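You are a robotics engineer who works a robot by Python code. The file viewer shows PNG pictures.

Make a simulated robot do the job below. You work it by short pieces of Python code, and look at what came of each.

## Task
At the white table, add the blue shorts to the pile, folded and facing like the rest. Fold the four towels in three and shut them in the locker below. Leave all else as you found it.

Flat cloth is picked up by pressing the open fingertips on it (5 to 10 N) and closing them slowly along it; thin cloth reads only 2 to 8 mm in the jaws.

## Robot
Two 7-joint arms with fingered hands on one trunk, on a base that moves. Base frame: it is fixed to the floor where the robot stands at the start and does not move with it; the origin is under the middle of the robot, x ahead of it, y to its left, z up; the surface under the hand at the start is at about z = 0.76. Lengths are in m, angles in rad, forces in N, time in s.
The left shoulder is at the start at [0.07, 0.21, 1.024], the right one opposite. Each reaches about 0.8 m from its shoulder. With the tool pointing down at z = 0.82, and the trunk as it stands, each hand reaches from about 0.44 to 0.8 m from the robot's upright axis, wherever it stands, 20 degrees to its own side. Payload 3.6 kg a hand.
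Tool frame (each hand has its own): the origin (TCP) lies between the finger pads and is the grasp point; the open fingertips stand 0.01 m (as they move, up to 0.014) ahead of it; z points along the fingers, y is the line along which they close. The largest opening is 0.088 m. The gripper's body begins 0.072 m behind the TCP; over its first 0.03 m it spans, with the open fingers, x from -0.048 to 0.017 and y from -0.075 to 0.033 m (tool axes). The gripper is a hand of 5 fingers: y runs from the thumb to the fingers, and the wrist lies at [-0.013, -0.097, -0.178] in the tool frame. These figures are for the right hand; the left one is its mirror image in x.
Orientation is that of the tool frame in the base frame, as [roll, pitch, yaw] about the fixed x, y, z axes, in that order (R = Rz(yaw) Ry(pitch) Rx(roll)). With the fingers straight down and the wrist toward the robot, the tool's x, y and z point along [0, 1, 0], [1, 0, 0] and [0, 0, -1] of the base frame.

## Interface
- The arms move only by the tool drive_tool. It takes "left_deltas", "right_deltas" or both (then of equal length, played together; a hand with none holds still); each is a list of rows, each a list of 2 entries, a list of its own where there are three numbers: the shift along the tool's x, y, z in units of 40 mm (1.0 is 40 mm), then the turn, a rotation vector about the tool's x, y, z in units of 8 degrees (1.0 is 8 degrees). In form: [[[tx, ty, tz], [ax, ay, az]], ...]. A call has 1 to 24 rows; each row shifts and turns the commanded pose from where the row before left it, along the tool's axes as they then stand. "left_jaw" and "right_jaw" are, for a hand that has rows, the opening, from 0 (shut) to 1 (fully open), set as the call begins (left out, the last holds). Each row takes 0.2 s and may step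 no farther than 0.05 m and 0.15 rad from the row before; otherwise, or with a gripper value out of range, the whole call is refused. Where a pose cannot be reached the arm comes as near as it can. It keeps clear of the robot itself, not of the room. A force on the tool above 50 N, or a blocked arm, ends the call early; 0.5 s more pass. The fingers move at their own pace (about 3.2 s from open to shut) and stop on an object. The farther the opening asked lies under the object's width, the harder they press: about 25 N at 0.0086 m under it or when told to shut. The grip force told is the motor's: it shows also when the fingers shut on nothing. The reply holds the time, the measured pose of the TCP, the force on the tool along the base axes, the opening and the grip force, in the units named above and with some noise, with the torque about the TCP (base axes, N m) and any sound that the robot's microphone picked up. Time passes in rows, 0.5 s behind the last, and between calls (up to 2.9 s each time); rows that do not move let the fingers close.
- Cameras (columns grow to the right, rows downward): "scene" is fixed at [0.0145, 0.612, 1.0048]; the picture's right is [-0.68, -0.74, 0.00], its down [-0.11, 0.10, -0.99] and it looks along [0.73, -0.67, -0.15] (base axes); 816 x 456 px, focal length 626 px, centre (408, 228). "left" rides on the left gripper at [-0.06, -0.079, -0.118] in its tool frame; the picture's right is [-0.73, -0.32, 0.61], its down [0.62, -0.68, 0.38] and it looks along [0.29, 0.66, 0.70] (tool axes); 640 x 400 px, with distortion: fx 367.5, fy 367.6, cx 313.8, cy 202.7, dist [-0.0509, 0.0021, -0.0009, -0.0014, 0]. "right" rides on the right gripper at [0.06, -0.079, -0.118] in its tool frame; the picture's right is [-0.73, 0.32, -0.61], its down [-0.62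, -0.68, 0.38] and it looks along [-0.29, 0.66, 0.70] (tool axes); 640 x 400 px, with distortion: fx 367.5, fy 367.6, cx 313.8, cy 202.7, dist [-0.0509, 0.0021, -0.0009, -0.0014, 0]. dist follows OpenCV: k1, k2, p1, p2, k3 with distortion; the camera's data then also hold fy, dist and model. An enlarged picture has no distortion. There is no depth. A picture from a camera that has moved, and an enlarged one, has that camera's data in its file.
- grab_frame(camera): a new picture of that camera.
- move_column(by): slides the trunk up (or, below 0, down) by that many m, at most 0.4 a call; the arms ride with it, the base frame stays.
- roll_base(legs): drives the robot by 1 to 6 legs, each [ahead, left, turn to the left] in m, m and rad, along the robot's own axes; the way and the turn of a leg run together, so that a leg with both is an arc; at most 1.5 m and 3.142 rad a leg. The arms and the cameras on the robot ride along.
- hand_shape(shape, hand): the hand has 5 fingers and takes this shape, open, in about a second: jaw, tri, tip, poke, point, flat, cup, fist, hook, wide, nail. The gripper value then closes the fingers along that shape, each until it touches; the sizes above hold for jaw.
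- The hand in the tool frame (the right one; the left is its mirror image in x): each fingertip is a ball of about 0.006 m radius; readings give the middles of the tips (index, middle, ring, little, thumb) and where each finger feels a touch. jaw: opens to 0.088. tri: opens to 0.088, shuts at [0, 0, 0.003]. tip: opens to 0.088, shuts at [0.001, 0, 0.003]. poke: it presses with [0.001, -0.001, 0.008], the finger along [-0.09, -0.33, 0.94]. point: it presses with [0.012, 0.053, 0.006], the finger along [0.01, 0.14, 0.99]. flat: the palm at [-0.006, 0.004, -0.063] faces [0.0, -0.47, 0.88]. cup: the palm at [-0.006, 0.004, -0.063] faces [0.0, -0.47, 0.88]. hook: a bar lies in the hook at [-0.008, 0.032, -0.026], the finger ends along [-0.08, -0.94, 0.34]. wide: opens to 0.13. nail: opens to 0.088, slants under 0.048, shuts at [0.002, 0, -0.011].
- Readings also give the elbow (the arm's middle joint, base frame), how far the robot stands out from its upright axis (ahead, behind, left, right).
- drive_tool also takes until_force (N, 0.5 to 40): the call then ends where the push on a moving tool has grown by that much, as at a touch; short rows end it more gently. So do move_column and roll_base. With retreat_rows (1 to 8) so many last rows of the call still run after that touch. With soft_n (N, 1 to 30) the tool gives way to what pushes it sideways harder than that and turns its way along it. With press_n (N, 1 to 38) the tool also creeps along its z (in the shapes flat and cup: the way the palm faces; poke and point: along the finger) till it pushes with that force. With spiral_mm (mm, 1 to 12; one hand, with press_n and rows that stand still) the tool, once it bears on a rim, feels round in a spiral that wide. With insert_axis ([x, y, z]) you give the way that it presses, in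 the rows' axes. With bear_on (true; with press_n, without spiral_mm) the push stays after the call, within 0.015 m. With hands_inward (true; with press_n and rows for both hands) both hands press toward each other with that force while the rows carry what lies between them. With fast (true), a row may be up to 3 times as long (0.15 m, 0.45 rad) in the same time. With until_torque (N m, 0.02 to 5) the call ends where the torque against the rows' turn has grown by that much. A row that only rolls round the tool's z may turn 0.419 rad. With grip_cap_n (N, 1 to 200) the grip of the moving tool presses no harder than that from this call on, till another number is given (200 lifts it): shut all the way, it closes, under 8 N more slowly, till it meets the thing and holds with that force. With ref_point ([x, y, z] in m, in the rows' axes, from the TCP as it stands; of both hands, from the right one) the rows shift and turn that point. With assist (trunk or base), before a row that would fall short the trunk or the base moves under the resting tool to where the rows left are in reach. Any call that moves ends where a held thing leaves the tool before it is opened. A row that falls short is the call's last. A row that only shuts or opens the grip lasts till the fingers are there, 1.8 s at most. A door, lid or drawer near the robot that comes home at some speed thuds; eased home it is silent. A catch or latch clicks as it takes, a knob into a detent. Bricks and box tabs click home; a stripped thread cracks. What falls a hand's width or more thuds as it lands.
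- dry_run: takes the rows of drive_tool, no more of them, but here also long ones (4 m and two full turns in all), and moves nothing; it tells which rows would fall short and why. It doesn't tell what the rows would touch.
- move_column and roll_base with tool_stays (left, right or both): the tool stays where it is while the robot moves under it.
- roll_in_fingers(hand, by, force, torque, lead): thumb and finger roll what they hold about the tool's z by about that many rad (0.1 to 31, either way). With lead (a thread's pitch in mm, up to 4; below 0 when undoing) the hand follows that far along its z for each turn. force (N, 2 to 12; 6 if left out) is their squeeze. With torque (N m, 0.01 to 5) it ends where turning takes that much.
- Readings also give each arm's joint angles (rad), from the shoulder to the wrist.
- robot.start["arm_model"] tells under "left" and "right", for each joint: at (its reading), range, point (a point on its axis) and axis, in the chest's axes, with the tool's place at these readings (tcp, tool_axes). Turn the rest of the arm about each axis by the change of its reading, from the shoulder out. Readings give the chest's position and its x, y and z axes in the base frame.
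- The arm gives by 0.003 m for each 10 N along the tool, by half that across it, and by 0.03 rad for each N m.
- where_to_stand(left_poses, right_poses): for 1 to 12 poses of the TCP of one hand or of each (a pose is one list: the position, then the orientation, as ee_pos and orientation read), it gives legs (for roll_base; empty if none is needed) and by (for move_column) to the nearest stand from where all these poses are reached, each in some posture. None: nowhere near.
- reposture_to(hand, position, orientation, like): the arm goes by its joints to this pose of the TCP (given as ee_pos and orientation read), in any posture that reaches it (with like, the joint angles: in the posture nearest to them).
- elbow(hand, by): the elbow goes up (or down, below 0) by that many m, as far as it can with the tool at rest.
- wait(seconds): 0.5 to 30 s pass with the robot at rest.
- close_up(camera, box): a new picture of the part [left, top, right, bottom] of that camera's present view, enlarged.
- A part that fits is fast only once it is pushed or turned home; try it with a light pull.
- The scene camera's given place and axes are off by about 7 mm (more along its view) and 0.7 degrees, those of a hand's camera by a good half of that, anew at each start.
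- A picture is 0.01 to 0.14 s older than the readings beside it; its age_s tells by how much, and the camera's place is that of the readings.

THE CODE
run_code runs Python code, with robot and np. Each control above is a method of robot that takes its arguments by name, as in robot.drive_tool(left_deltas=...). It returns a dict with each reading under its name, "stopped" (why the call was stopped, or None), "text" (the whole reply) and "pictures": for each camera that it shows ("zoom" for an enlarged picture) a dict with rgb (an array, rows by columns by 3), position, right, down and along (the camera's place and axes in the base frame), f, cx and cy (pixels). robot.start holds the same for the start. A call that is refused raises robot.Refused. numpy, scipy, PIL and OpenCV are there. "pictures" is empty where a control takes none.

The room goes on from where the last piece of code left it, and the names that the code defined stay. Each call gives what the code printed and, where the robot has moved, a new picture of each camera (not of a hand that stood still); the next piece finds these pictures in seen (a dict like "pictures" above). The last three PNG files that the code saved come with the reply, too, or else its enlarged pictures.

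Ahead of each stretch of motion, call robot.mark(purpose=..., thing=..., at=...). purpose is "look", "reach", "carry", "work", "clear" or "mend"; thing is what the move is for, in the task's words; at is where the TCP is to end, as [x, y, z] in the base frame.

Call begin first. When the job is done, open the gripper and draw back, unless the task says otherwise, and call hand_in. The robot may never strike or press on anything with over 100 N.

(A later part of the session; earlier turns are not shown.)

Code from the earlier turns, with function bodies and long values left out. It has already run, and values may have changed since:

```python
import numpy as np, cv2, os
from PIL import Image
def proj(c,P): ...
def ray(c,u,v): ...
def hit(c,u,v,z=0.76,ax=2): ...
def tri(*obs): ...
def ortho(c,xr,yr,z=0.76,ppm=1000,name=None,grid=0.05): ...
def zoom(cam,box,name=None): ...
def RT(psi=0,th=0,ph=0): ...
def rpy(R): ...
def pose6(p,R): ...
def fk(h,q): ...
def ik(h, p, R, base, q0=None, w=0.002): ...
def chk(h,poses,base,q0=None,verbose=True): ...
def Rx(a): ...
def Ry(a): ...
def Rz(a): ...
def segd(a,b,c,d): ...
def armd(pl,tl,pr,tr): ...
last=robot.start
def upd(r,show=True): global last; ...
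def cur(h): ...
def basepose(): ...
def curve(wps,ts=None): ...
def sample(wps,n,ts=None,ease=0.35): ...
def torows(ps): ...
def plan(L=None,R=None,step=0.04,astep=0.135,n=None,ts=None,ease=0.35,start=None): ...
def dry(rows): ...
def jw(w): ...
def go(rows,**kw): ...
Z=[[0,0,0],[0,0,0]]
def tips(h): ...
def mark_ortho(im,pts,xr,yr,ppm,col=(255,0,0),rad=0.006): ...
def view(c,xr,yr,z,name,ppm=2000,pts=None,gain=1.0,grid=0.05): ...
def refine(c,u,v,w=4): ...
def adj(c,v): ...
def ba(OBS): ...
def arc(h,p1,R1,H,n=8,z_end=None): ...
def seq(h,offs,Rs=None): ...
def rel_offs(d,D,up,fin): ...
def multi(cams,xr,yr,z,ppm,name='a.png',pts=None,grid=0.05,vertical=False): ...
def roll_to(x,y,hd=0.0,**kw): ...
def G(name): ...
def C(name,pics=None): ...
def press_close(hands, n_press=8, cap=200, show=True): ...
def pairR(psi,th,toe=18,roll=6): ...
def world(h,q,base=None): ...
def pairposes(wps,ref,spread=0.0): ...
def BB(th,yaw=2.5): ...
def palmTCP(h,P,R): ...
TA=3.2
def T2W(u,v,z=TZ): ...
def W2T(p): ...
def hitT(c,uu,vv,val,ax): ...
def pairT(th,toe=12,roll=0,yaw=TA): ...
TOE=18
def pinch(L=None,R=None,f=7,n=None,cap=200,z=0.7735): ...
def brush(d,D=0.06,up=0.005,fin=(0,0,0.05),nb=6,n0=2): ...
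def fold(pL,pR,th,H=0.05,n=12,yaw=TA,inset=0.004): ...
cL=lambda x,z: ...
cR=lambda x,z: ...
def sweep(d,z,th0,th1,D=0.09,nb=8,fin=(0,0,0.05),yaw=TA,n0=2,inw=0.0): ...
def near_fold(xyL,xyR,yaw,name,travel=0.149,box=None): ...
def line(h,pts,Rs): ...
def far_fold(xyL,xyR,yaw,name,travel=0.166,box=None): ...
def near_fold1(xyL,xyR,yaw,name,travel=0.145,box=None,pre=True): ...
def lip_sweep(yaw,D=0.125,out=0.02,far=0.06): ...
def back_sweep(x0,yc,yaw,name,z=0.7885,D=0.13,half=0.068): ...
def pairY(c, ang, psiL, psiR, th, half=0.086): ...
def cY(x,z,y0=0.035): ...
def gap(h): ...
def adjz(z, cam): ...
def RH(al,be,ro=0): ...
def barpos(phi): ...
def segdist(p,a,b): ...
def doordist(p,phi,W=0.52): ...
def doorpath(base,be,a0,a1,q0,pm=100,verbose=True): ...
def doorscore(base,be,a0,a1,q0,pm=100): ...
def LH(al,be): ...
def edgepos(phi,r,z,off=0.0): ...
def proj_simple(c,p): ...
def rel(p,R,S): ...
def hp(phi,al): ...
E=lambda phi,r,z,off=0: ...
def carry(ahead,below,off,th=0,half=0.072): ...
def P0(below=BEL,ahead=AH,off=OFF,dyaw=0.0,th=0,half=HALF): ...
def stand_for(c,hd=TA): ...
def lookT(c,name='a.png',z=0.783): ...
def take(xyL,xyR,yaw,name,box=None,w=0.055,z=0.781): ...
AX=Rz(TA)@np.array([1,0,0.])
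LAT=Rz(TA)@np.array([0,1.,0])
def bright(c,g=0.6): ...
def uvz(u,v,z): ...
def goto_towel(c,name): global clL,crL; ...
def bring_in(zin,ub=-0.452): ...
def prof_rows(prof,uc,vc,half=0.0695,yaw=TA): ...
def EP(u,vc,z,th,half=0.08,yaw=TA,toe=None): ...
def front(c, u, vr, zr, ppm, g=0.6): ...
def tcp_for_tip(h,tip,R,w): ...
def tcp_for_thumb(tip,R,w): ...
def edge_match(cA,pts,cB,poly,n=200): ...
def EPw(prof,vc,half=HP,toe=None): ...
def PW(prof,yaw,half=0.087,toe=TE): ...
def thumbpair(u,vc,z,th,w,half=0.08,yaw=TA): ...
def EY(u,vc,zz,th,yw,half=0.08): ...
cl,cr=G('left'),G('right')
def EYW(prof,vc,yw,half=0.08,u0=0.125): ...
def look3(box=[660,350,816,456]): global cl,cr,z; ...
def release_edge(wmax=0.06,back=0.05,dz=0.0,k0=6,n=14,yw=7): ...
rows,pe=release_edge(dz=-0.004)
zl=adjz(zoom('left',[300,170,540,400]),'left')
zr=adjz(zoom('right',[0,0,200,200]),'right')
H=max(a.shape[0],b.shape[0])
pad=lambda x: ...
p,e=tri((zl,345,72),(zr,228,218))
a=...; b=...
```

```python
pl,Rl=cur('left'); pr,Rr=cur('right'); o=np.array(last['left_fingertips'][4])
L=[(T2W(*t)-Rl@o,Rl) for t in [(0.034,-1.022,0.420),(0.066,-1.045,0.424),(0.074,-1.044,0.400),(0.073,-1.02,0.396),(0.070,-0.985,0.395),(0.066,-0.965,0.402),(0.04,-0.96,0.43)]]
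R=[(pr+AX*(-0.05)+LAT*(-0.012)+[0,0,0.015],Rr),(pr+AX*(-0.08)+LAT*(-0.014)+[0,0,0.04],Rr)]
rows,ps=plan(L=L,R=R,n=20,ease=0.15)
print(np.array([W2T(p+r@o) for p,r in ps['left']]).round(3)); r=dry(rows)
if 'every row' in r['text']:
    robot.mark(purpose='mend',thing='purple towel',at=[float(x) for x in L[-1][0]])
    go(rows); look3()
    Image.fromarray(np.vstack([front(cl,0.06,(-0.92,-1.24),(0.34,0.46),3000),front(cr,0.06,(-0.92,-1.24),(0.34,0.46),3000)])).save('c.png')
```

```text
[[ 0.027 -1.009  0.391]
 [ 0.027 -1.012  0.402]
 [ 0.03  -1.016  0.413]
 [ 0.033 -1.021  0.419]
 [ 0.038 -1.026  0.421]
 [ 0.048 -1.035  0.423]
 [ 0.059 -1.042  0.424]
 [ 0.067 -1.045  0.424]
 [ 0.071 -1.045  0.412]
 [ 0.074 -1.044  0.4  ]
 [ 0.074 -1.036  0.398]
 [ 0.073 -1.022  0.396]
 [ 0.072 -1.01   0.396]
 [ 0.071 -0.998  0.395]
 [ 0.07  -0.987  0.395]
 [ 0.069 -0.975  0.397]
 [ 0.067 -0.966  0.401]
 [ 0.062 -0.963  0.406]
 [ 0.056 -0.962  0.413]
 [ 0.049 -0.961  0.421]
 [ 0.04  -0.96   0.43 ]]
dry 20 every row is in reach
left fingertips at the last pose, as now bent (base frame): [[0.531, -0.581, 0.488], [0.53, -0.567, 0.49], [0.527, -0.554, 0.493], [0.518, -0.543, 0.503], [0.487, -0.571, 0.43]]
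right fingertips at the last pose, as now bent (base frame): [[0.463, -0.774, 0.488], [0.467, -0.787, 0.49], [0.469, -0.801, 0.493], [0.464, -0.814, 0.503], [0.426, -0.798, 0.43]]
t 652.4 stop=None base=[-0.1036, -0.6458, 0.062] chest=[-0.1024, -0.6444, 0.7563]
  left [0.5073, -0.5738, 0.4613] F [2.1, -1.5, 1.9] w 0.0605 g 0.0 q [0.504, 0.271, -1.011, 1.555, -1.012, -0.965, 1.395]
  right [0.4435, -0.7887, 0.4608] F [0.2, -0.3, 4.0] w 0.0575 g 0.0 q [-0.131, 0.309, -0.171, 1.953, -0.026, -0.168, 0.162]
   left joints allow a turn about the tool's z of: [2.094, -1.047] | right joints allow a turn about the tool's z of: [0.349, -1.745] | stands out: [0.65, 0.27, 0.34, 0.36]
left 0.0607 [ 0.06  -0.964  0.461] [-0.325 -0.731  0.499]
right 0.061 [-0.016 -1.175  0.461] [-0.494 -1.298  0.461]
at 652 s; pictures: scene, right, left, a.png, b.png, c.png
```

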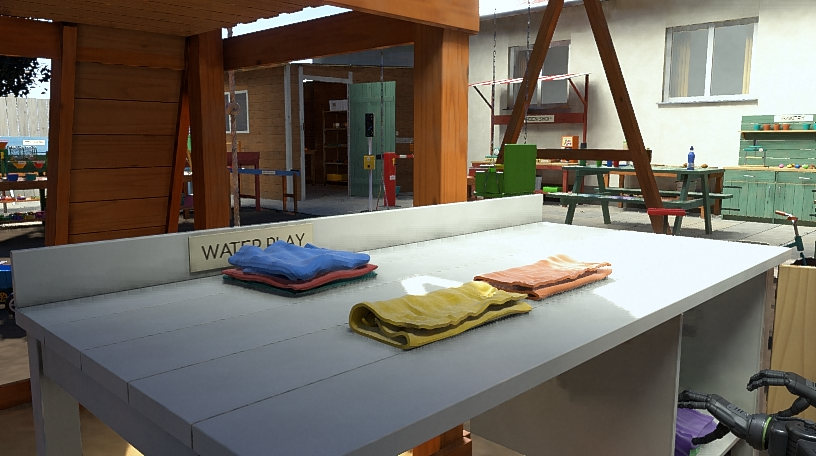

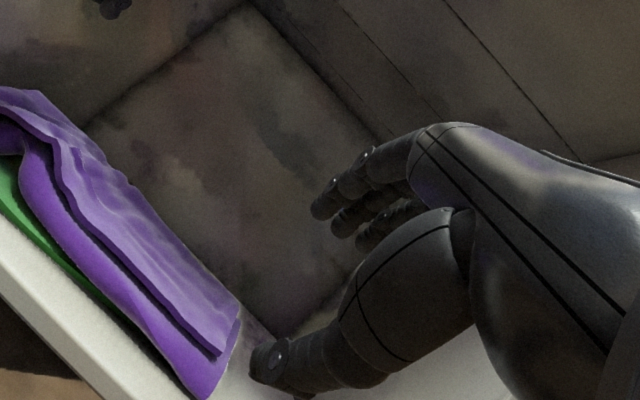

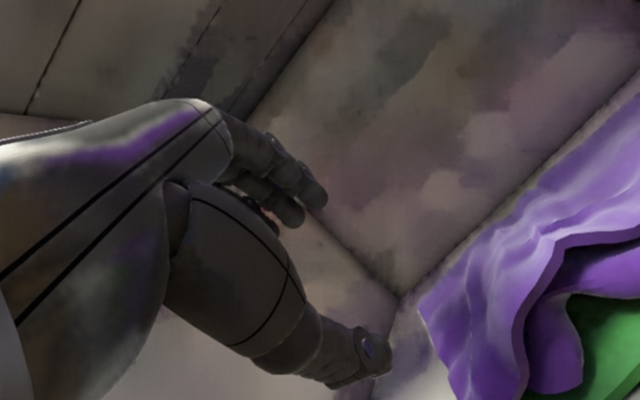

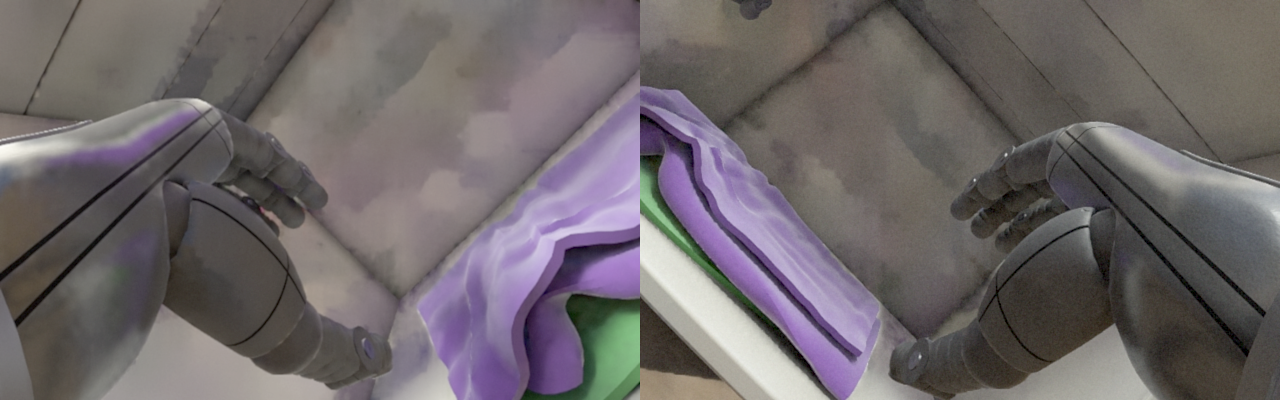

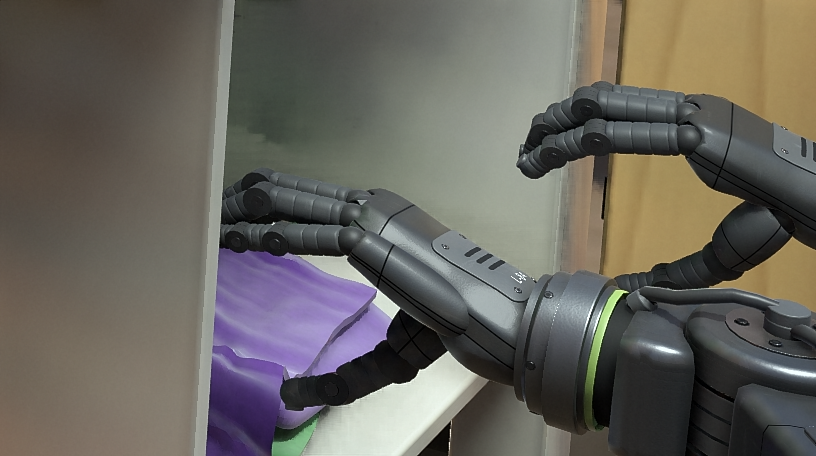

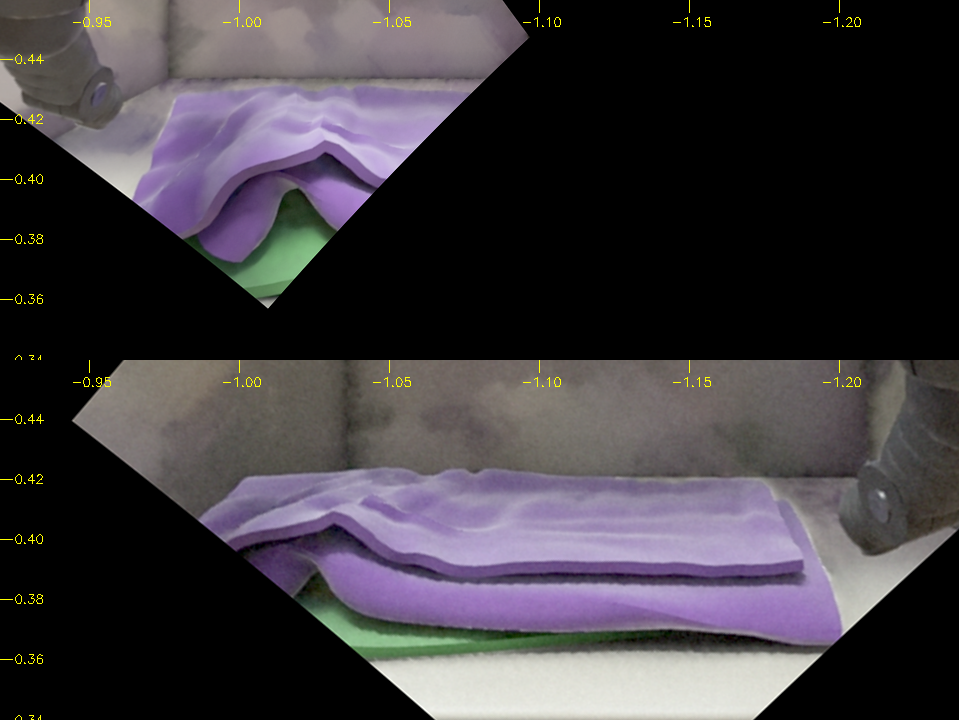

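```python
p,e=tri((cl,571,296),(cr,22,157)); print('kink under',W2T(p).round(3),np.round(e,4)); K=W2T(p)
p,e=tri((cl,555,242),(cr,53,140)); print('flap apex',W2T(p).round(3),np.round(e,4))
for n,(a,b) in dict(corner=(583,382),c2=(540,393),farleft=(420,303)).items():
    print(n,[hitT(cl,a,b,zz,2).round(3).tolist() for zz in (0.4,0.385,0.38,0.375)])
print('right near corner',[hitT(cr,205,398,zz,2).round(3).tolist() for zz in (0.37,0.365)],'flap',hitT(cr,220,357,0.39,2).round(3),'far',hitT(cr,237,297,0.40,2).round(3))
print('fold', [hitT(cr,a,b,0.375,2).round(3).tolist() for a,b in [(40,230),(80,280),(130,325),(170,370)]])
```

```text
kink under [ 0.079 -1.017  0.386] [0.002 0.002]
flap apex [ 0.067 -1.028  0.409] [0.002 0.002]
corner [[0.017, -1.008, 0.4], [0.04, -1.004, 0.385], [0.048, -1.002, 0.38], [0.056, -1.001, 0.375]]
c2 [[0.023, -0.997, 0.4], [0.048, -0.991, 0.385], [0.057, -0.988, 0.38], [0.065, -0.986, 0.375]]
farleft [[0.187, -0.942, 0.4], [0.254, -0.921, 0.385], [0.277, -0.914, 0.38], [0.299, -0.907, 0.375]]
right near corner [[0.056, -1.199, 0.37], [0.069, -1.202, 0.365]] flap [ 0.063 -1.189  0.39 ] far [ 0.205 -1.184  0.4  ]
fold [[0.044, -1.071, 0.375], [0.037, -1.106, 0.375], [0.042, -1.14, 0.375], [0.037, -1.171, 0.375]]
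at 652 s; pictures: none, as the robot has not moved
```

```python
pl,Rl=cur('left'); o=np.array(last['left_fingertips'][4])
L=[(T2W(*t)-Rl@o,Rl) for t in [(0.024,-0.99,0.410),(0.030,-1.016,0.388),(0.052,-1.019,0.384),(0.074,-1.016,0.385),(0.076,-0.995,0.386),(0.075,-0.965,0.388),(0.068,-0.942,0.392),(0.04,-0.935,0.405)]]
rows,ps=plan(L=L,n=22,ease=0.15)
print(np.array([W2T(p+r@o) for p,r in ps['left']]).round(3)[::2]); r=robot.dry_run(**rows)
if 'every row' in r['text']:
    robot.mark(purpose='mend',thing='purple towel',at=[float(x) for x in L[-1][0]])
    go(rows); look3()
    Image.fromarray(np.vstack([front(cl,0.06,(-0.92,-1.24),(0.34,0.46),3000),front(cr,0.06,(-0.92,-1.24),(0.34,0.46),3000)])).save('c.png')
```

```text
[[ 0.04  -0.959  0.43 ]
 [ 0.029 -0.973  0.422]
 [ 0.024 -0.988  0.411]
 [ 0.026 -1.007  0.397]
 [ 0.034 -1.017  0.387]
 [ 0.058 -1.019  0.384]
 [ 0.074 -1.013  0.385]
 [ 0.076 -0.989  0.386]
 [ 0.075 -0.968  0.388]
 [ 0.071 -0.946  0.391]
 [ 0.059 -0.938  0.396]
 [ 0.04  -0.935  0.405]]
t 657.2 stop=None base=[-0.1036, -0.6458, 0.062] chest=[-0.1024, -0.6444, 0.7563]
  left [0.5065, -0.5491, 0.4354] F [2.2, -1.4, 0.8] w 0.0605 g 0.1 q [0.473, 0.316, -1.005, 1.513, -1.075, -0.918, 1.497]
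  right [0.4435, -0.7885, 0.461] F [0.2, 0.1, 3.9] w 0.0575 g 0.0 q [-0.131, 0.309, -0.171, 1.953, -0.026, -0.166, 0.162]
   left joints allow a turn about the tool's z of: [2.094, -1.222] | stands out: [0.65, 0.27, 0.36, 0.36]
left 0.0607 [ 0.06  -0.939  0.435] [-0.335 -0.717  0.497]
right 0.061 [-0.016 -1.174  0.461] [-0.494 -1.298  0.461]
at 657 s; pictures: scene, left, a.png, b.png, c.png
```

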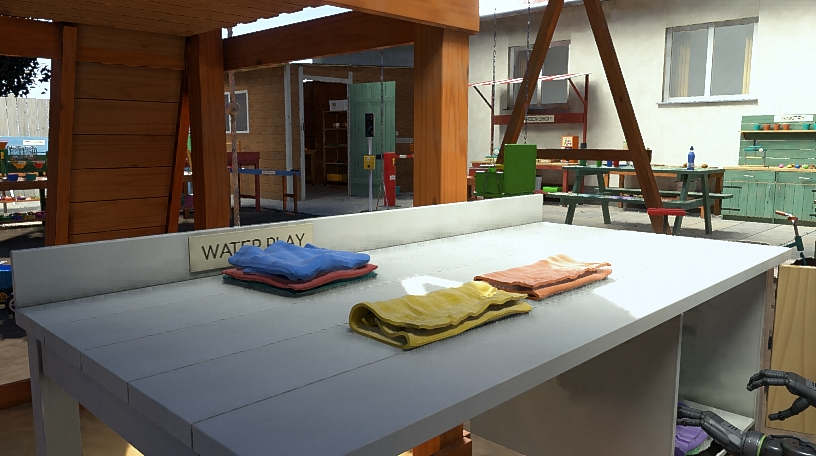

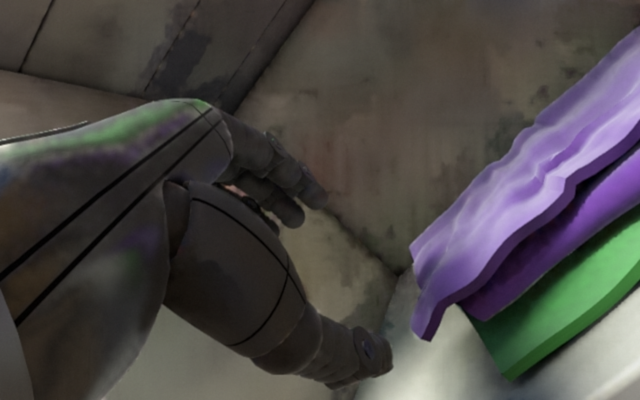

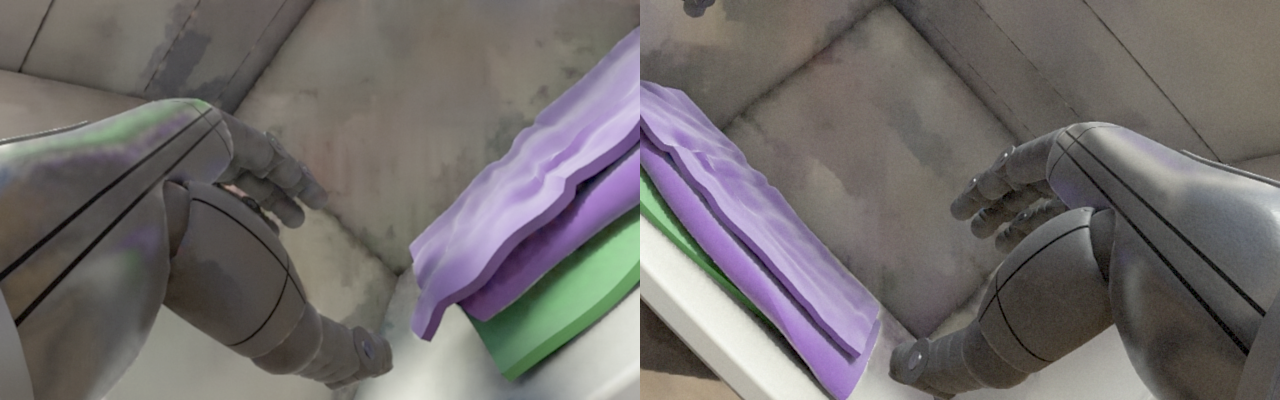

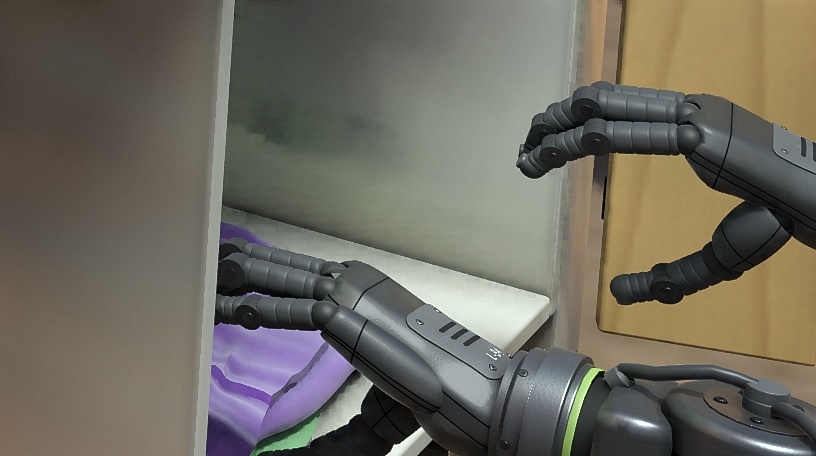

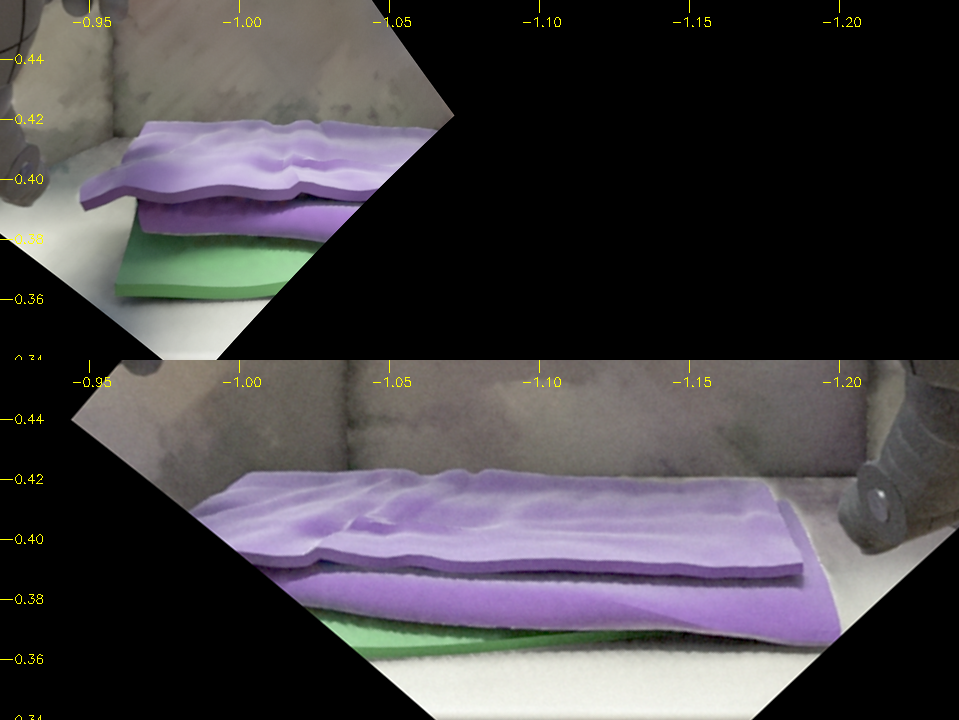

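```python
b=last['robot x, y, heading']; B=W2T([b[0],b[1],0]); print('base',B.round(3),'orange',W2T([0.64,-0.29,0.77]).round(3),'yellow',W2T([0.593,0.008,0.77]).round(3))
w1=EP(-0.005,B[1]-0.03,0.462,52,half=0.10); w2=EP(-0.025,B[1],0.49,42,half=0.085)
rows,ps=plan(L=[w1[0],w2[0]],R=[w2[1]],step=0.03); r=robot.dry_run(**rows); print(r['text'][:60])
robot.mark(purpose='clear',thing='purple towel',at=[float(x) for x in (w2[0][0]+w2[1][0])/2])
go(rows)
for h in ('left','right'): print(h,W2T(last[h+'_elbow']).round(3))
cl,cr=G('left'),G('right')
multi([bright(cl),bright(cr)],(0.45,0.75),(-0.85,-0.5),0.40,1500,'a.png')
```

```text
base [-0.554 -1.001  0.   ] orange [ 0.208 -0.688  0.77 ] yellow [ 0.178 -0.388  0.77 ]
every row is in reach
left fingertips at the last pose, as n
t 659.5 stop=None base=[-0.1036, -0.6458, 0.062] chest=[-0.1025, -0.6438, 0.7561]
  left [0.4199, -0.5319, 0.4904] F [2.1, -1.0, 1.1] w 0.0603 g 0.1 q [0.435, 0.597, -0.984, 2.101, -0.517, -1.087, 1.096]
  right [0.4299, -0.7013, 0.4895] F [0.4, -0.1, 3.3] w 0.0575 g 0.1 q [-0.028, 0.056, -0.36, 2.107, -0.365, -0.737, 0.251]
   left joints allow a turn about the tool's z of: [4.712, -1.047] | right joints allow a turn about the tool's z of: [0.175, -4.712] | stands out: [0.57, 0.27, 0.44, 0.28]
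left [-0.358 -0.637  0.521]
right [-0.466 -1.217  0.449]
at 660 s; pictures: scene, right, left, a.png
```

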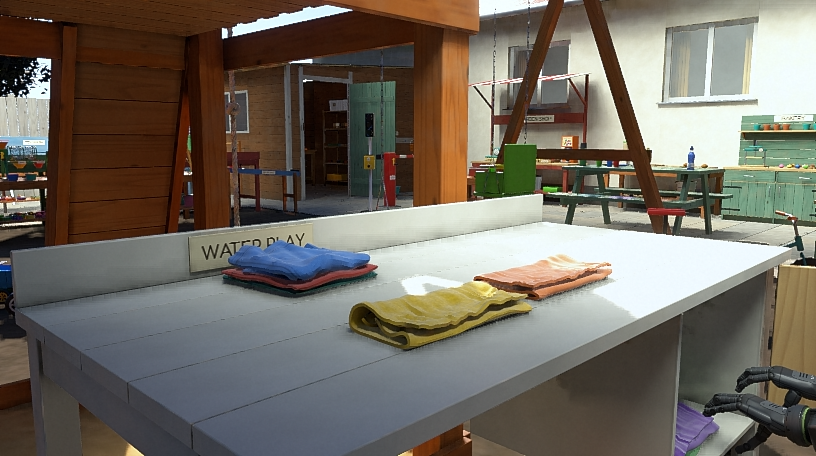

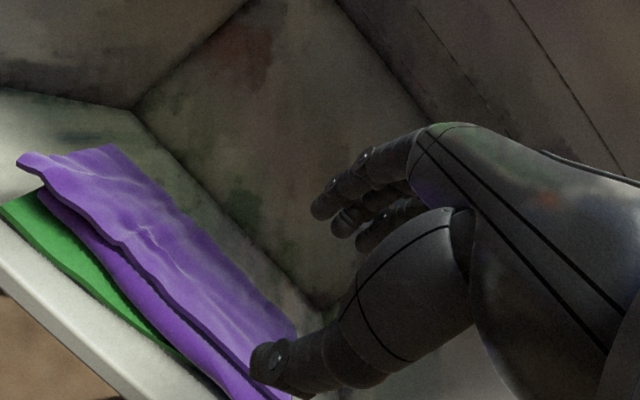

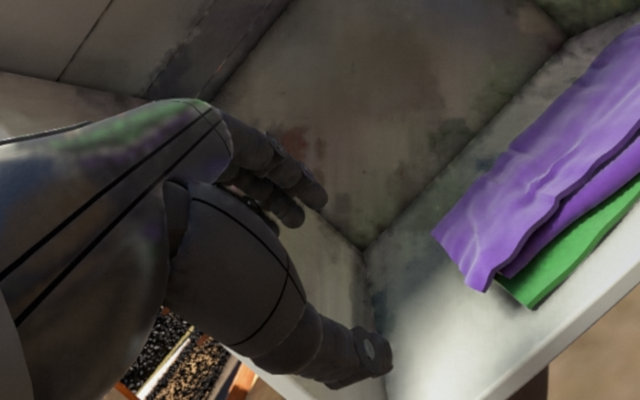

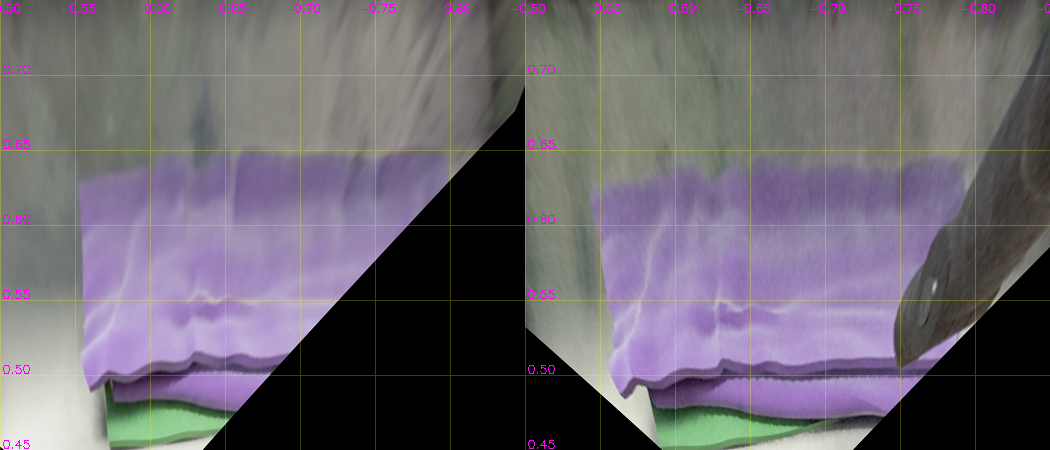

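```python
for n,a,b in [('farleft',(432,234),(108,143)),('flap nl',(483,290),(18,161)),('fold nl',(505,277),(38,192)),('notch',(557,203),(122,245))]:
    p,e=tri((cl,*a),(cr,*b)); print(n,W2T(p).round(3),np.round(e,4))
print('far edge',[hitT(cr,a,b,0.408,2).round(3).tolist() for a,b in [(150,185),(200,230),(250,285),(292,325)]])
robot.mark(purpose='reach',thing='orange towel',at=[0.64,-0.29,0.785])
upd(robot.roll_base(legs=[[-0.075,0.03,0.0],[0.0,0.28,-0.005]]))
print(W2T(cur('left')[0]).round(3),[W2T(t).round(3) for t in tips('left')[:2]])
if max(W2T(t)[0] for h in ('left','right') for t in tips(h))<-0.04:
    upd(robot.move_column(by=0.38))
z=adjz(zoom('scene',[440,225,660,325],'b.png'),'scene')
```

```text
farleft [ 0.133 -0.951  0.413] [0.001 0.001]
flap nl [ 0.049 -0.949  0.397] [0.001 0.001]
fold nl [ 0.064 -0.964  0.384] [0.001 0.001]
notch [ 0.076 -1.021  0.39 ] [0. 0.]
far edge [[0.147, -0.994, 0.408], [0.158, -1.05, 0.408], [0.15, -1.116, 0.408], [0.154, -1.173, 0.408]]
t 662.4 stop=None base=[-0.1956, -0.3394, 0.054] chest=[-0.1955, -0.3378, 0.7561]
  left [0.3279, -0.2289, 0.4899] F [1.7, -1.3, 1.3] w 0.0603 g 0.0 q [0.435, 0.595, -0.984, 2.1, -0.518, -1.086, 1.098]
  right [0.3363, -0.3985, 0.4896] F [-0.1, 0.1, 2.7] w 0.0575 g 0.0 q [-0.028, 0.058, -0.36, 2.108, -0.363, -0.738, 0.251]
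   stands out: [0.57, 0.27, 0.44, 0.28]
[-0.1   -0.609  0.49 ] [array([-0.072, -0.621,  0.51 ]), array([-0.071, -0.606,  0.513])]
t 667.7 stop=None base=[-0.1956, -0.3392, 0.054] chest=[-0.1949, -0.3375, 1.1363]
  left [0.328, -0.2287, 0.8696] F [1.8, -1.2, 0.9] w 0.0603 g 0.1 q [0.433, 0.595, -0.986, 2.1, -0.52, -1.086, 1.098]
  right [0.3369, -0.3987, 0.8691] F [0.3, 0.2, 2.8] w 0.0575 g 0.0 q [-0.03, 0.059, -0.358, 2.108, -0.363, -0.735, 0.253]
   stands out: [0.57, 0.27, 0.44, 0.28]
at 668 s; pictures: scene, right, left, b.png
```

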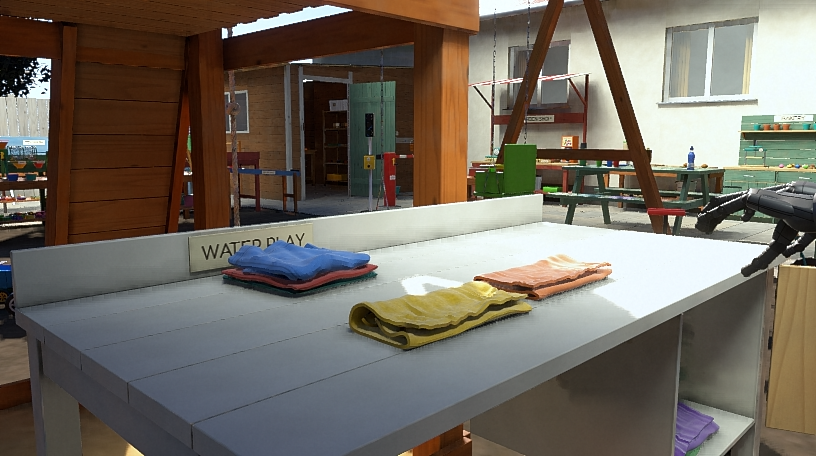

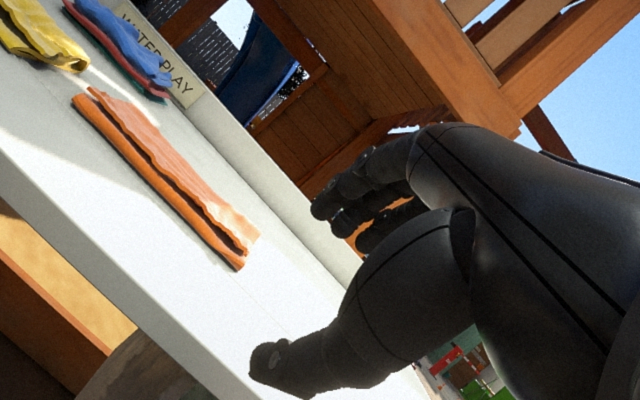

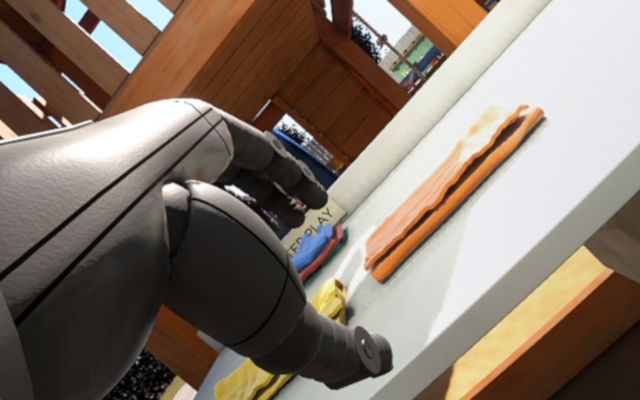

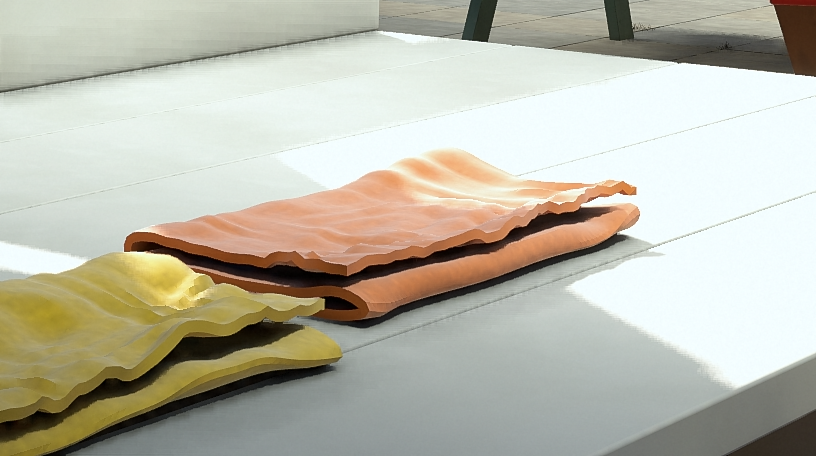

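```python
cl,cr=G('left'),G('right')
for n,a,b in [('fold L',(379,279),(73,101)),('fold R',(542,113),(238,268)),('flap L',(367,268),(89,88)),('flap R',(526,105),(246,254))]:
    p,e=tri((cl,*a),(cr,*b)); print(n,W2T(p).round(3),np.round(e,4))
print('far L',hitT(z,125,243,-0.565,1).round(3),'near L',hitT(z,366,305,-0.565,1).round(3),'flap',hitT(z,347,268,-0.565,1).round(3))
multi([cl,cr],(0.5,0.78),(-0.47,-0.11),0.778,1500,'a.png')
b=last['robot x, y, heading']; print(W2T([b[0],b[1],0]).round(3))
for bu in (-0.50,-0.52):
    B=T2W(bu,-0.69,0); base=(B[0],B[1],0.056,1.136)
    for (u,zz,th) in [(0.20,0.785,0),(0.02,0.785,0)]:
        w=EP(u,-0.69,zz,th,half=0.073,toe=TOE)
        for h,(p,R) in zip(('left','right'),w):
            q,ep,er,pts=ik(h,p,R,base,last[h+'_joint angles'])
            print(bu,h,u,'err %.3f %.1f'%(ep,er),q.round(2),'elb',W2T(pts[3]).round(2))
```

```text
fold L [ 0.136 -0.569  0.77 ] [0.002 0.002]
fold R [ 0.144 -0.803  0.769] [0.001 0.001]
flap L [ 0.142 -0.569  0.788] [0. 0.]
flap R [ 0.142 -0.797  0.787] [0.001 0.001]
far L [ 0.277 -0.565  0.774] near L [ 0.152 -0.565  0.767] flap [ 0.161 -0.565  0.781]
[-0.629 -0.69   0.   ]
-0.5 left 0.2 err 0.000 0.0 [ 0.97  0.06 -0.66  0.74  0.51 -0.94  0.08] elb [-0.16 -0.48  0.98]
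-0.5 right 0.2 err 0.000 0.0 [ 0.9  -0.11 -0.17  0.73  0.15 -1.   -0.13] elb [-0.18 -0.86  0.97]
-0.5 left 0.02 err 0.000 0.0 [ 0.64  0.51 -0.94  1.81  0.43 -1.26  0.66] elb [-0.25 -0.35  0.92]
-0.5 right 0.02 err 0.000 0.0 [ 0.4   0.27 -0.57  1.81  0.26 -1.37  0.34] elb [-0.29 -0.97  0.87]
-0.52 left 0.2 err 0.000 0.1 [ 1.09 -0.06 -0.5   0.41  0.47 -0.82 -0.08] elb [-0.17 -0.51  1.02]
-0.52 right 0.2 err 0.000 0.1 [ 1.07 -0.15 -0.1   0.4   0.13 -0.84 -0.19] elb [-0.17 -0.85  1.02]
-0.52 left 0.02 err 0.000 0.0 [ 0.66  0.48 -0.92  1.73  0.45 -1.23  0.62] elb [-0.26 -0.36  0.92]
-0.52 right 0.02 err 0.000 0.0 [ 0.39  0.16 -0.46  1.73  0.2  -1.37  0.2 ] elb [-0.31 -0.94  0.86]
at 668 s; pictures: a.png
```

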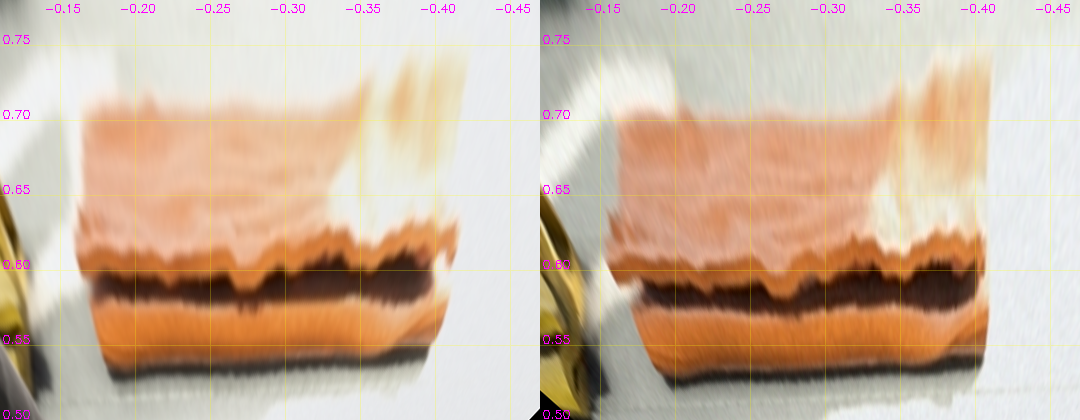

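```python
upd(robot.roll_base(legs=[[0.128,0.003,0.002]]),False)
VO=-0.686
w=[EP(0.12,VO,0.862,22,half=0.078,toe=14),EP(0.19,VO,0.83,5,half=0.073,toe=TOE),EP(0.20,VO,0.797,0,half=0.073,toe=TOE)]
rows,ps=plan(L=[a[0] for a in w],R=[a[1] for a in w],n=14); r=dry(rows)
if 'every row' in r['text']:
    go(rows,left_jaw=0,right_jaw=0)
    z=adjz(zoom('scene',[440,225,660,325],'b.png'),'scene')
```

```text
dry 14 every row is in reach
left fingertips at the last pose, as now bent (base frame): [[0.662, -0.23, 0.794], [0.665, -0.216, 0.794], [0.669, -0.203, 0.797], [0.674, -0.191, 0.808], [0.592, -0.207, 0.795]]
right fingertips at the last pose, as now bent (base frame): [[0.668, -0.344, 0.795], [0.673, -0.357, 0.795], [0.678, -0.37, 0.797], [0.684, -0.38, 0.809], [0.602, -0.375, 0.795]]
t 673.7 stop=None base=[-0.0683, -0.3288, 0.058] chest=[-0.0642, -0.3276, 1.1364]
  left [0.6287, -0.2162, 0.7966] F [0.3, 0.4, 0.5] w 0.0 g 3.2 q [1.065, 0.168, -0.988, 0.822, 0.738, -0.913, 0.246]
  right [0.637, -0.3617, 0.7971] F [0.4, 0.3, 0.6] w 0.0 g 2.8 q [0.967, 0.077, -0.656, 0.82, 0.504, -0.995, 0.106]
   left joints allow a turn about the tool's z of: [0.349, -0.873] | right joints allow a turn about the tool's z of: [0.873, -0.524] | stands out: [0.74, 0.27, 0.32, 0.29]
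at 674 s; pictures: scene, right, left, b.png
```

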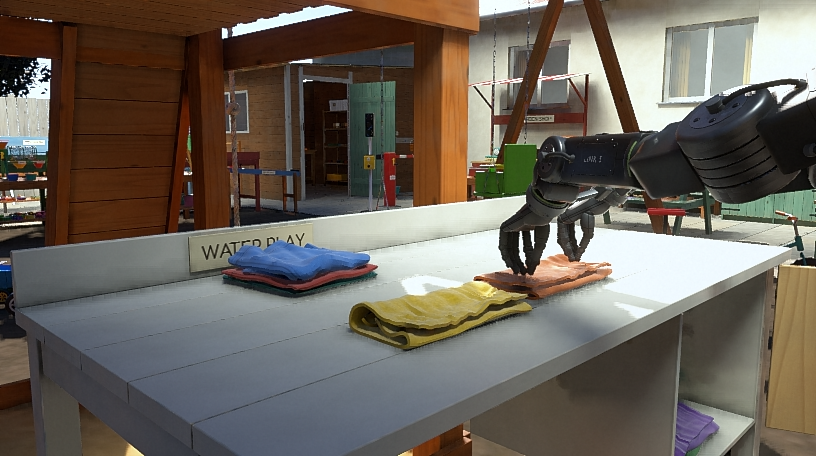

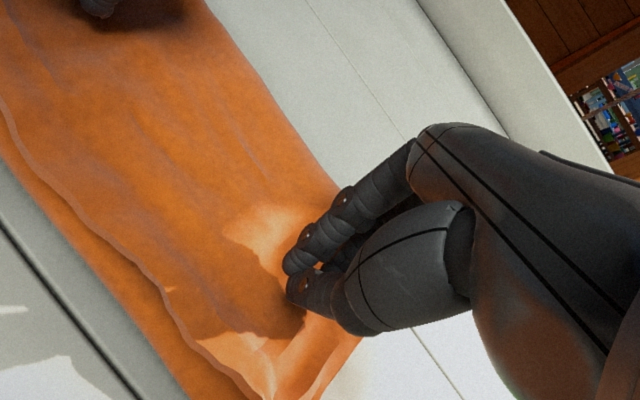

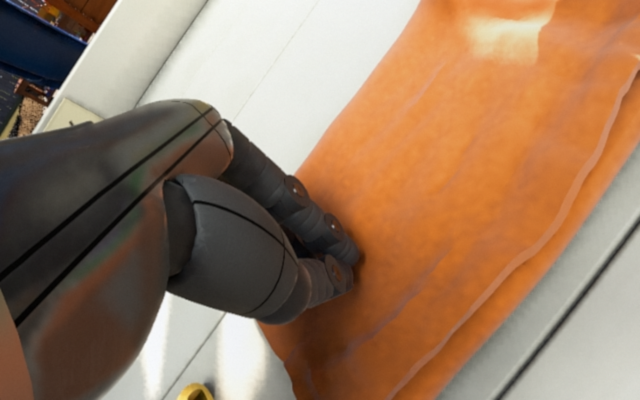

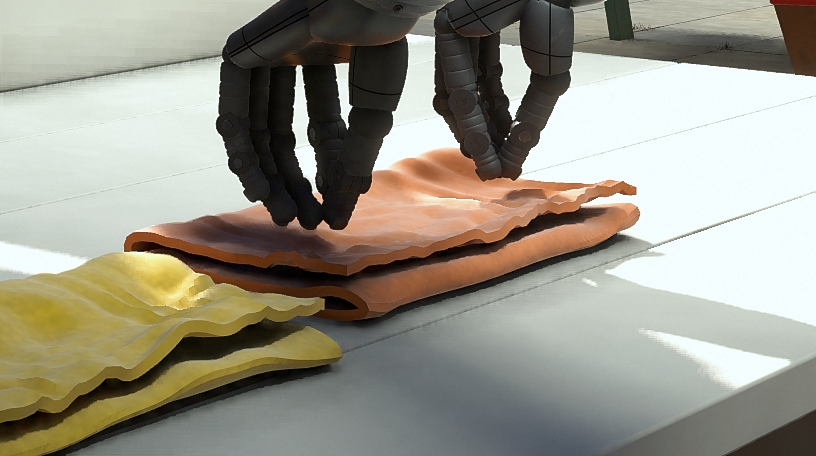

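```python
def slide(u0,uL,uR,vc,n=16):
    a=EP(u0,vc,0.7835,0,half=0.073,toe=TOE)
    rows,ps=plan(L=[a[0]],R=[a[1]],n=3); go(rows)
    pl,Rl=cur('left'); pr,Rr=cur('right')
    L=[(pl+AX*(uL-W2T(pl)[0]),Rl)]; R=[(pr+AX*(uR-W2T(pr)[0]),Rr)]
    rows,ps=plan(L=L,R=R,n=n,ease=0.7)
    rows={k:[Z]*3+v for k,v in rows.items()}
    r=robot.dry_run(**rows)
    if 'every row' not in r['text']: print(r['text'][:400]); return
    go(rows,press_n=4)
robot.mark(purpose='carry',thing='orange towel',at=[float(x) for x in T2W(0.024,VO,0.78)])
slide(0.20,0.026,0.022,VO)
cl,cr=G('left'),G('right')
multi([cl,cr],(0.36,0.58),(-0.47,-0.13),0.765,1700,'a.png',pts=[T2W(0,v,0.765) for v in np.arange(-0.85,-0.5,0.02)])
z=adjz(zoom('scene',[560,250,760,362],'b.png'),'scene')
```

```text
t 676.0 stop=None base=[-0.0683, -0.3288, 0.058] chest=[-0.0642, -0.3277, 1.1364]
  left [0.6271, -0.2159, 0.7837] F [0.0, -0.5, 0.6] w 0.0 g 25.1 q [1.047, 0.161, -0.991, 0.803, 0.717, -0.887, 0.255]
  right [0.6363, -0.3616, 0.7838] F [0.3, -0.3, 0.4] w 0.0 g 25.0 q [0.956, 0.066, -0.656, 0.785, 0.501, -0.956, 0.096]
   left joints allow a turn about the tool's z of: [0.349, -0.873] | right joints allow a turn about the tool's z of: [0.873, -0.349] | stands out: [0.74, 0.27, 0.31, 0.29]
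t 680.4 stop=None base=[-0.0683, -0.3288, 0.058] chest=[-0.066, -0.3278, 1.1364]
  left [0.4535, -0.2248, 0.7779] F [1.6, 0.1, 4.4] w 0.0 g 24.8 q [0.675, 0.531, -1.0, 1.796, 0.429, -1.222, 0.712]
  right [0.4576, -0.3706, 0.7774] F [1.9, 0.2, 4.1] w 0.0 g 24.8 q [0.447, 0.351, -0.677, 1.808, 0.3, -1.321, 0.436]
   left joints allow a turn about the tool's z of: [2.094, -0.349] | right joints allow a turn about the tool's z of: [0.175, -2.094] | stands out: [0.57, 0.27, 0.42, 0.37]
at 681 s; pictures: scene, right, left, a.png, b.png
```

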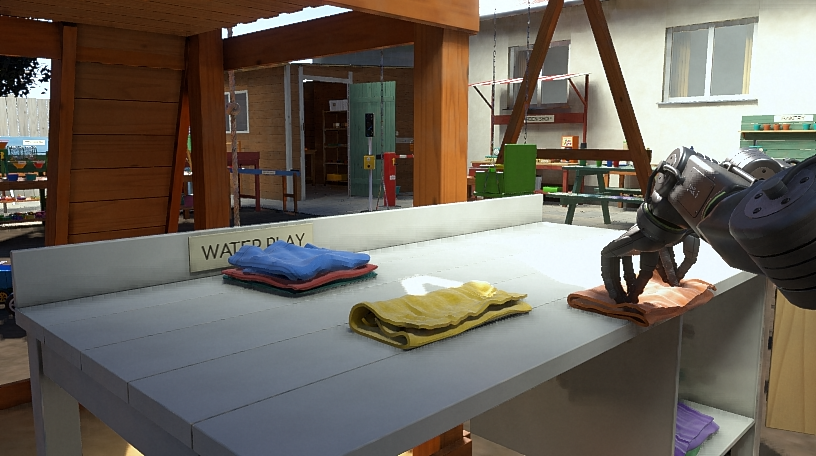

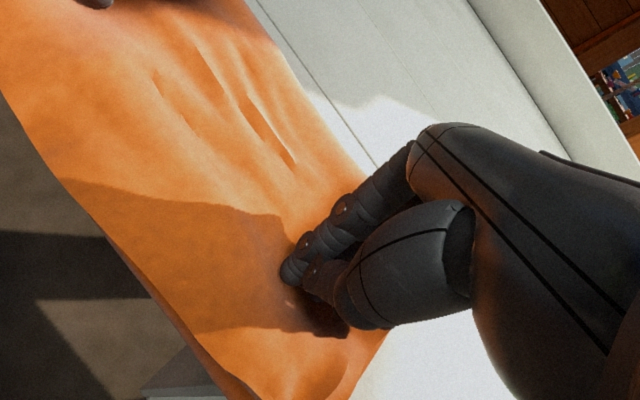

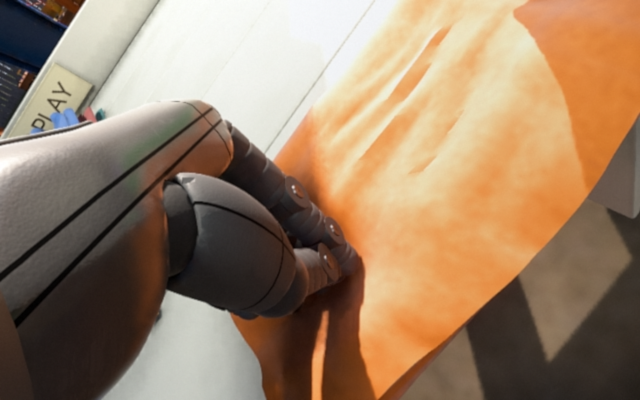

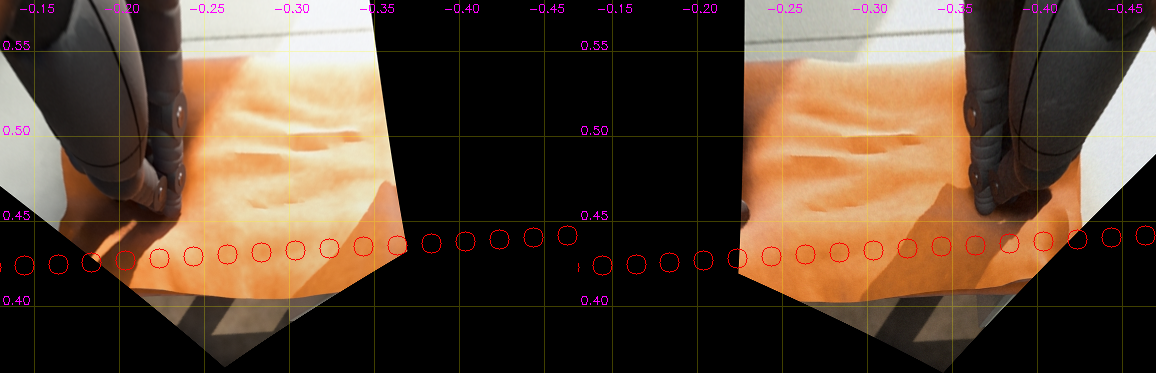

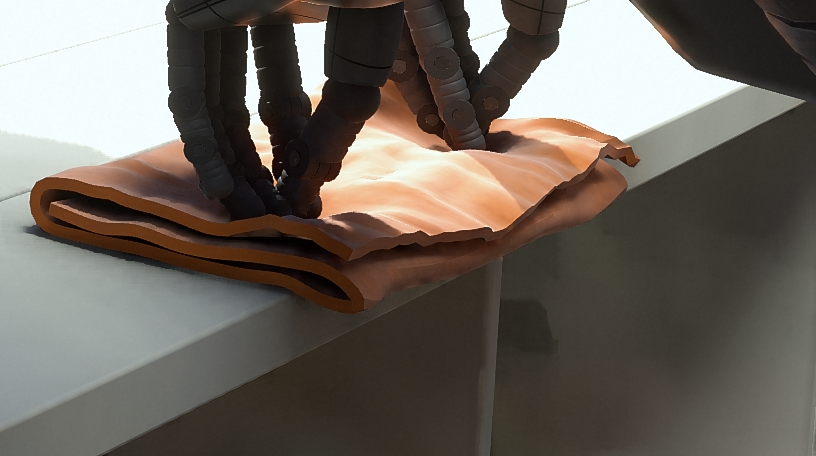

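```python
for n,(a,b) in dict(edge=(288,287),foldtip=(366,298),foldbottom=(350,312),flap=(350,255),far=(30,205)).items():
    print(n,hitT(z,a,b,-0.566,1).round(3))
for n,(a,b) in dict(foldR=(627,182),flapR=(638,163)).items():
    print(n,hitT(z,a,b,-0.803,1).round(3))
print('table edge by scene',[hitT(z,a,b,0.0,0).round(3).tolist() for a,b in [(100,385),(250,308),(700,122)]])
for c,pp in ((cl,[(430,350),(500,290),(560,225),(610,165)]),(cr,[(20,125),(70,195),(130,265),(180,330)])):
    print([hitT(c,a,b,0.772,2).round(3).tolist() for a,b in pp])
```

```text
edge [ 0.006 -0.566  0.758]
foldtip [-0.02  -0.566  0.76 ]
foldbottom [-0.015 -0.566  0.754]
flap [-0.014 -0.566  0.774]
far [ 0.104 -0.566  0.769]
foldR [-0.022 -0.803  0.756]
flapR [-0.025 -0.803  0.765]
table edge by scene [[0.0, -0.428, 0.759], [0.0, -0.525, 0.762], [0.0, -0.96, 0.751]]
[[-0.022, -0.618, 0.772], [-0.027, -0.646, 0.772], [-0.028, -0.671, 0.772], [-0.029, -0.693, 0.772]]
[[-0.031, -0.662, 0.772], [-0.031, -0.689, 0.772], [-0.03, -0.717, 0.772], [-0.03, -0.743, 0.772]]
at 681 s; pictures: none, as the robot has not moved
```

```python
pl,Rl=cur('left'); pr,Rr=cur('right')
rows,ps=plan(L=[(pl-AX*0.010,Rl)],R=[(pr-AX*0.008,Rr)],n=3)
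go(rows,press_n=4)
robot.mark(purpose='reach',thing='orange towel',at=[float(x) for x in T2W(-0.012,VO,0.77)])
w=[EP(0.018,VO,0.805,1,half=0.073,toe=TOE),EP(0.02,VO,0.83,15,half=0.076,toe=15),EP(0.03,VO,0.835,35,half=0.078,toe=12)]
rows,ps=plan(L=[a[0] for a in w],R=[a[1] for a in w],step=0.018); r=robot.dry_run(**rows); print(r['text'][:60])
go(rows)
z=adjz(zoom('scene',[560,250,760,362],'b.png'),'scene')
cl,cr=G('left'),G('right')
```

```text
t 684.2 stop=None base=[-0.0683, -0.3288, 0.058] chest=[-0.0662, -0.3277, 1.1364]
  left [0.4436, -0.2254, 0.7779] F [1.5, 0.5, 3.9] w 0.0 g 24.6 q [0.658, 0.543, -1.002, 1.834, 0.414, -1.236, 0.73]
  right [0.4491, -0.3704, 0.7775] F [2.2, 0.1, 3.4] w 0.0 g 24.9 q [0.428, 0.358, -0.679, 1.84, 0.291, -1.332, 0.447]
   left joints allow a turn about the tool's z of: [2.269, -0.349] | right joints allow a turn about the tool's z of: [0.175, -2.269] | stands out: [0.56, 0.27, 0.42, 0.37]
every row is in reach
left fingertips at the last pose, as n
t 687.8 stop=None base=[-0.0683, -0.3288, 0.058] chest=[-0.0662, -0.3277, 1.1368]
  left [0.4592, -0.2204, 0.8337] F [1.5, -0.8, 0.9] w 0.0 g 2.9 q [0.464, 0.592, -1.012, 2.026, -0.382, -1.063, 1.056]
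  right [0.4663, -0.3768, 0.8328] F [0.1, -0.2, 2.3] w 0.0 g 3.2 q [0.222, 0.412, -0.712, 2.028, -0.391, -0.96, 0.742]
   left joints allow a turn about the tool's z of: [1.571, -1.047] | right joints allow a turn about the tool's z of: [0.873, -4.887] | stands out: [0.55, 0.27, 0.43, 0.39]
at 688 s; pictures: scene, right, left, b.png
```

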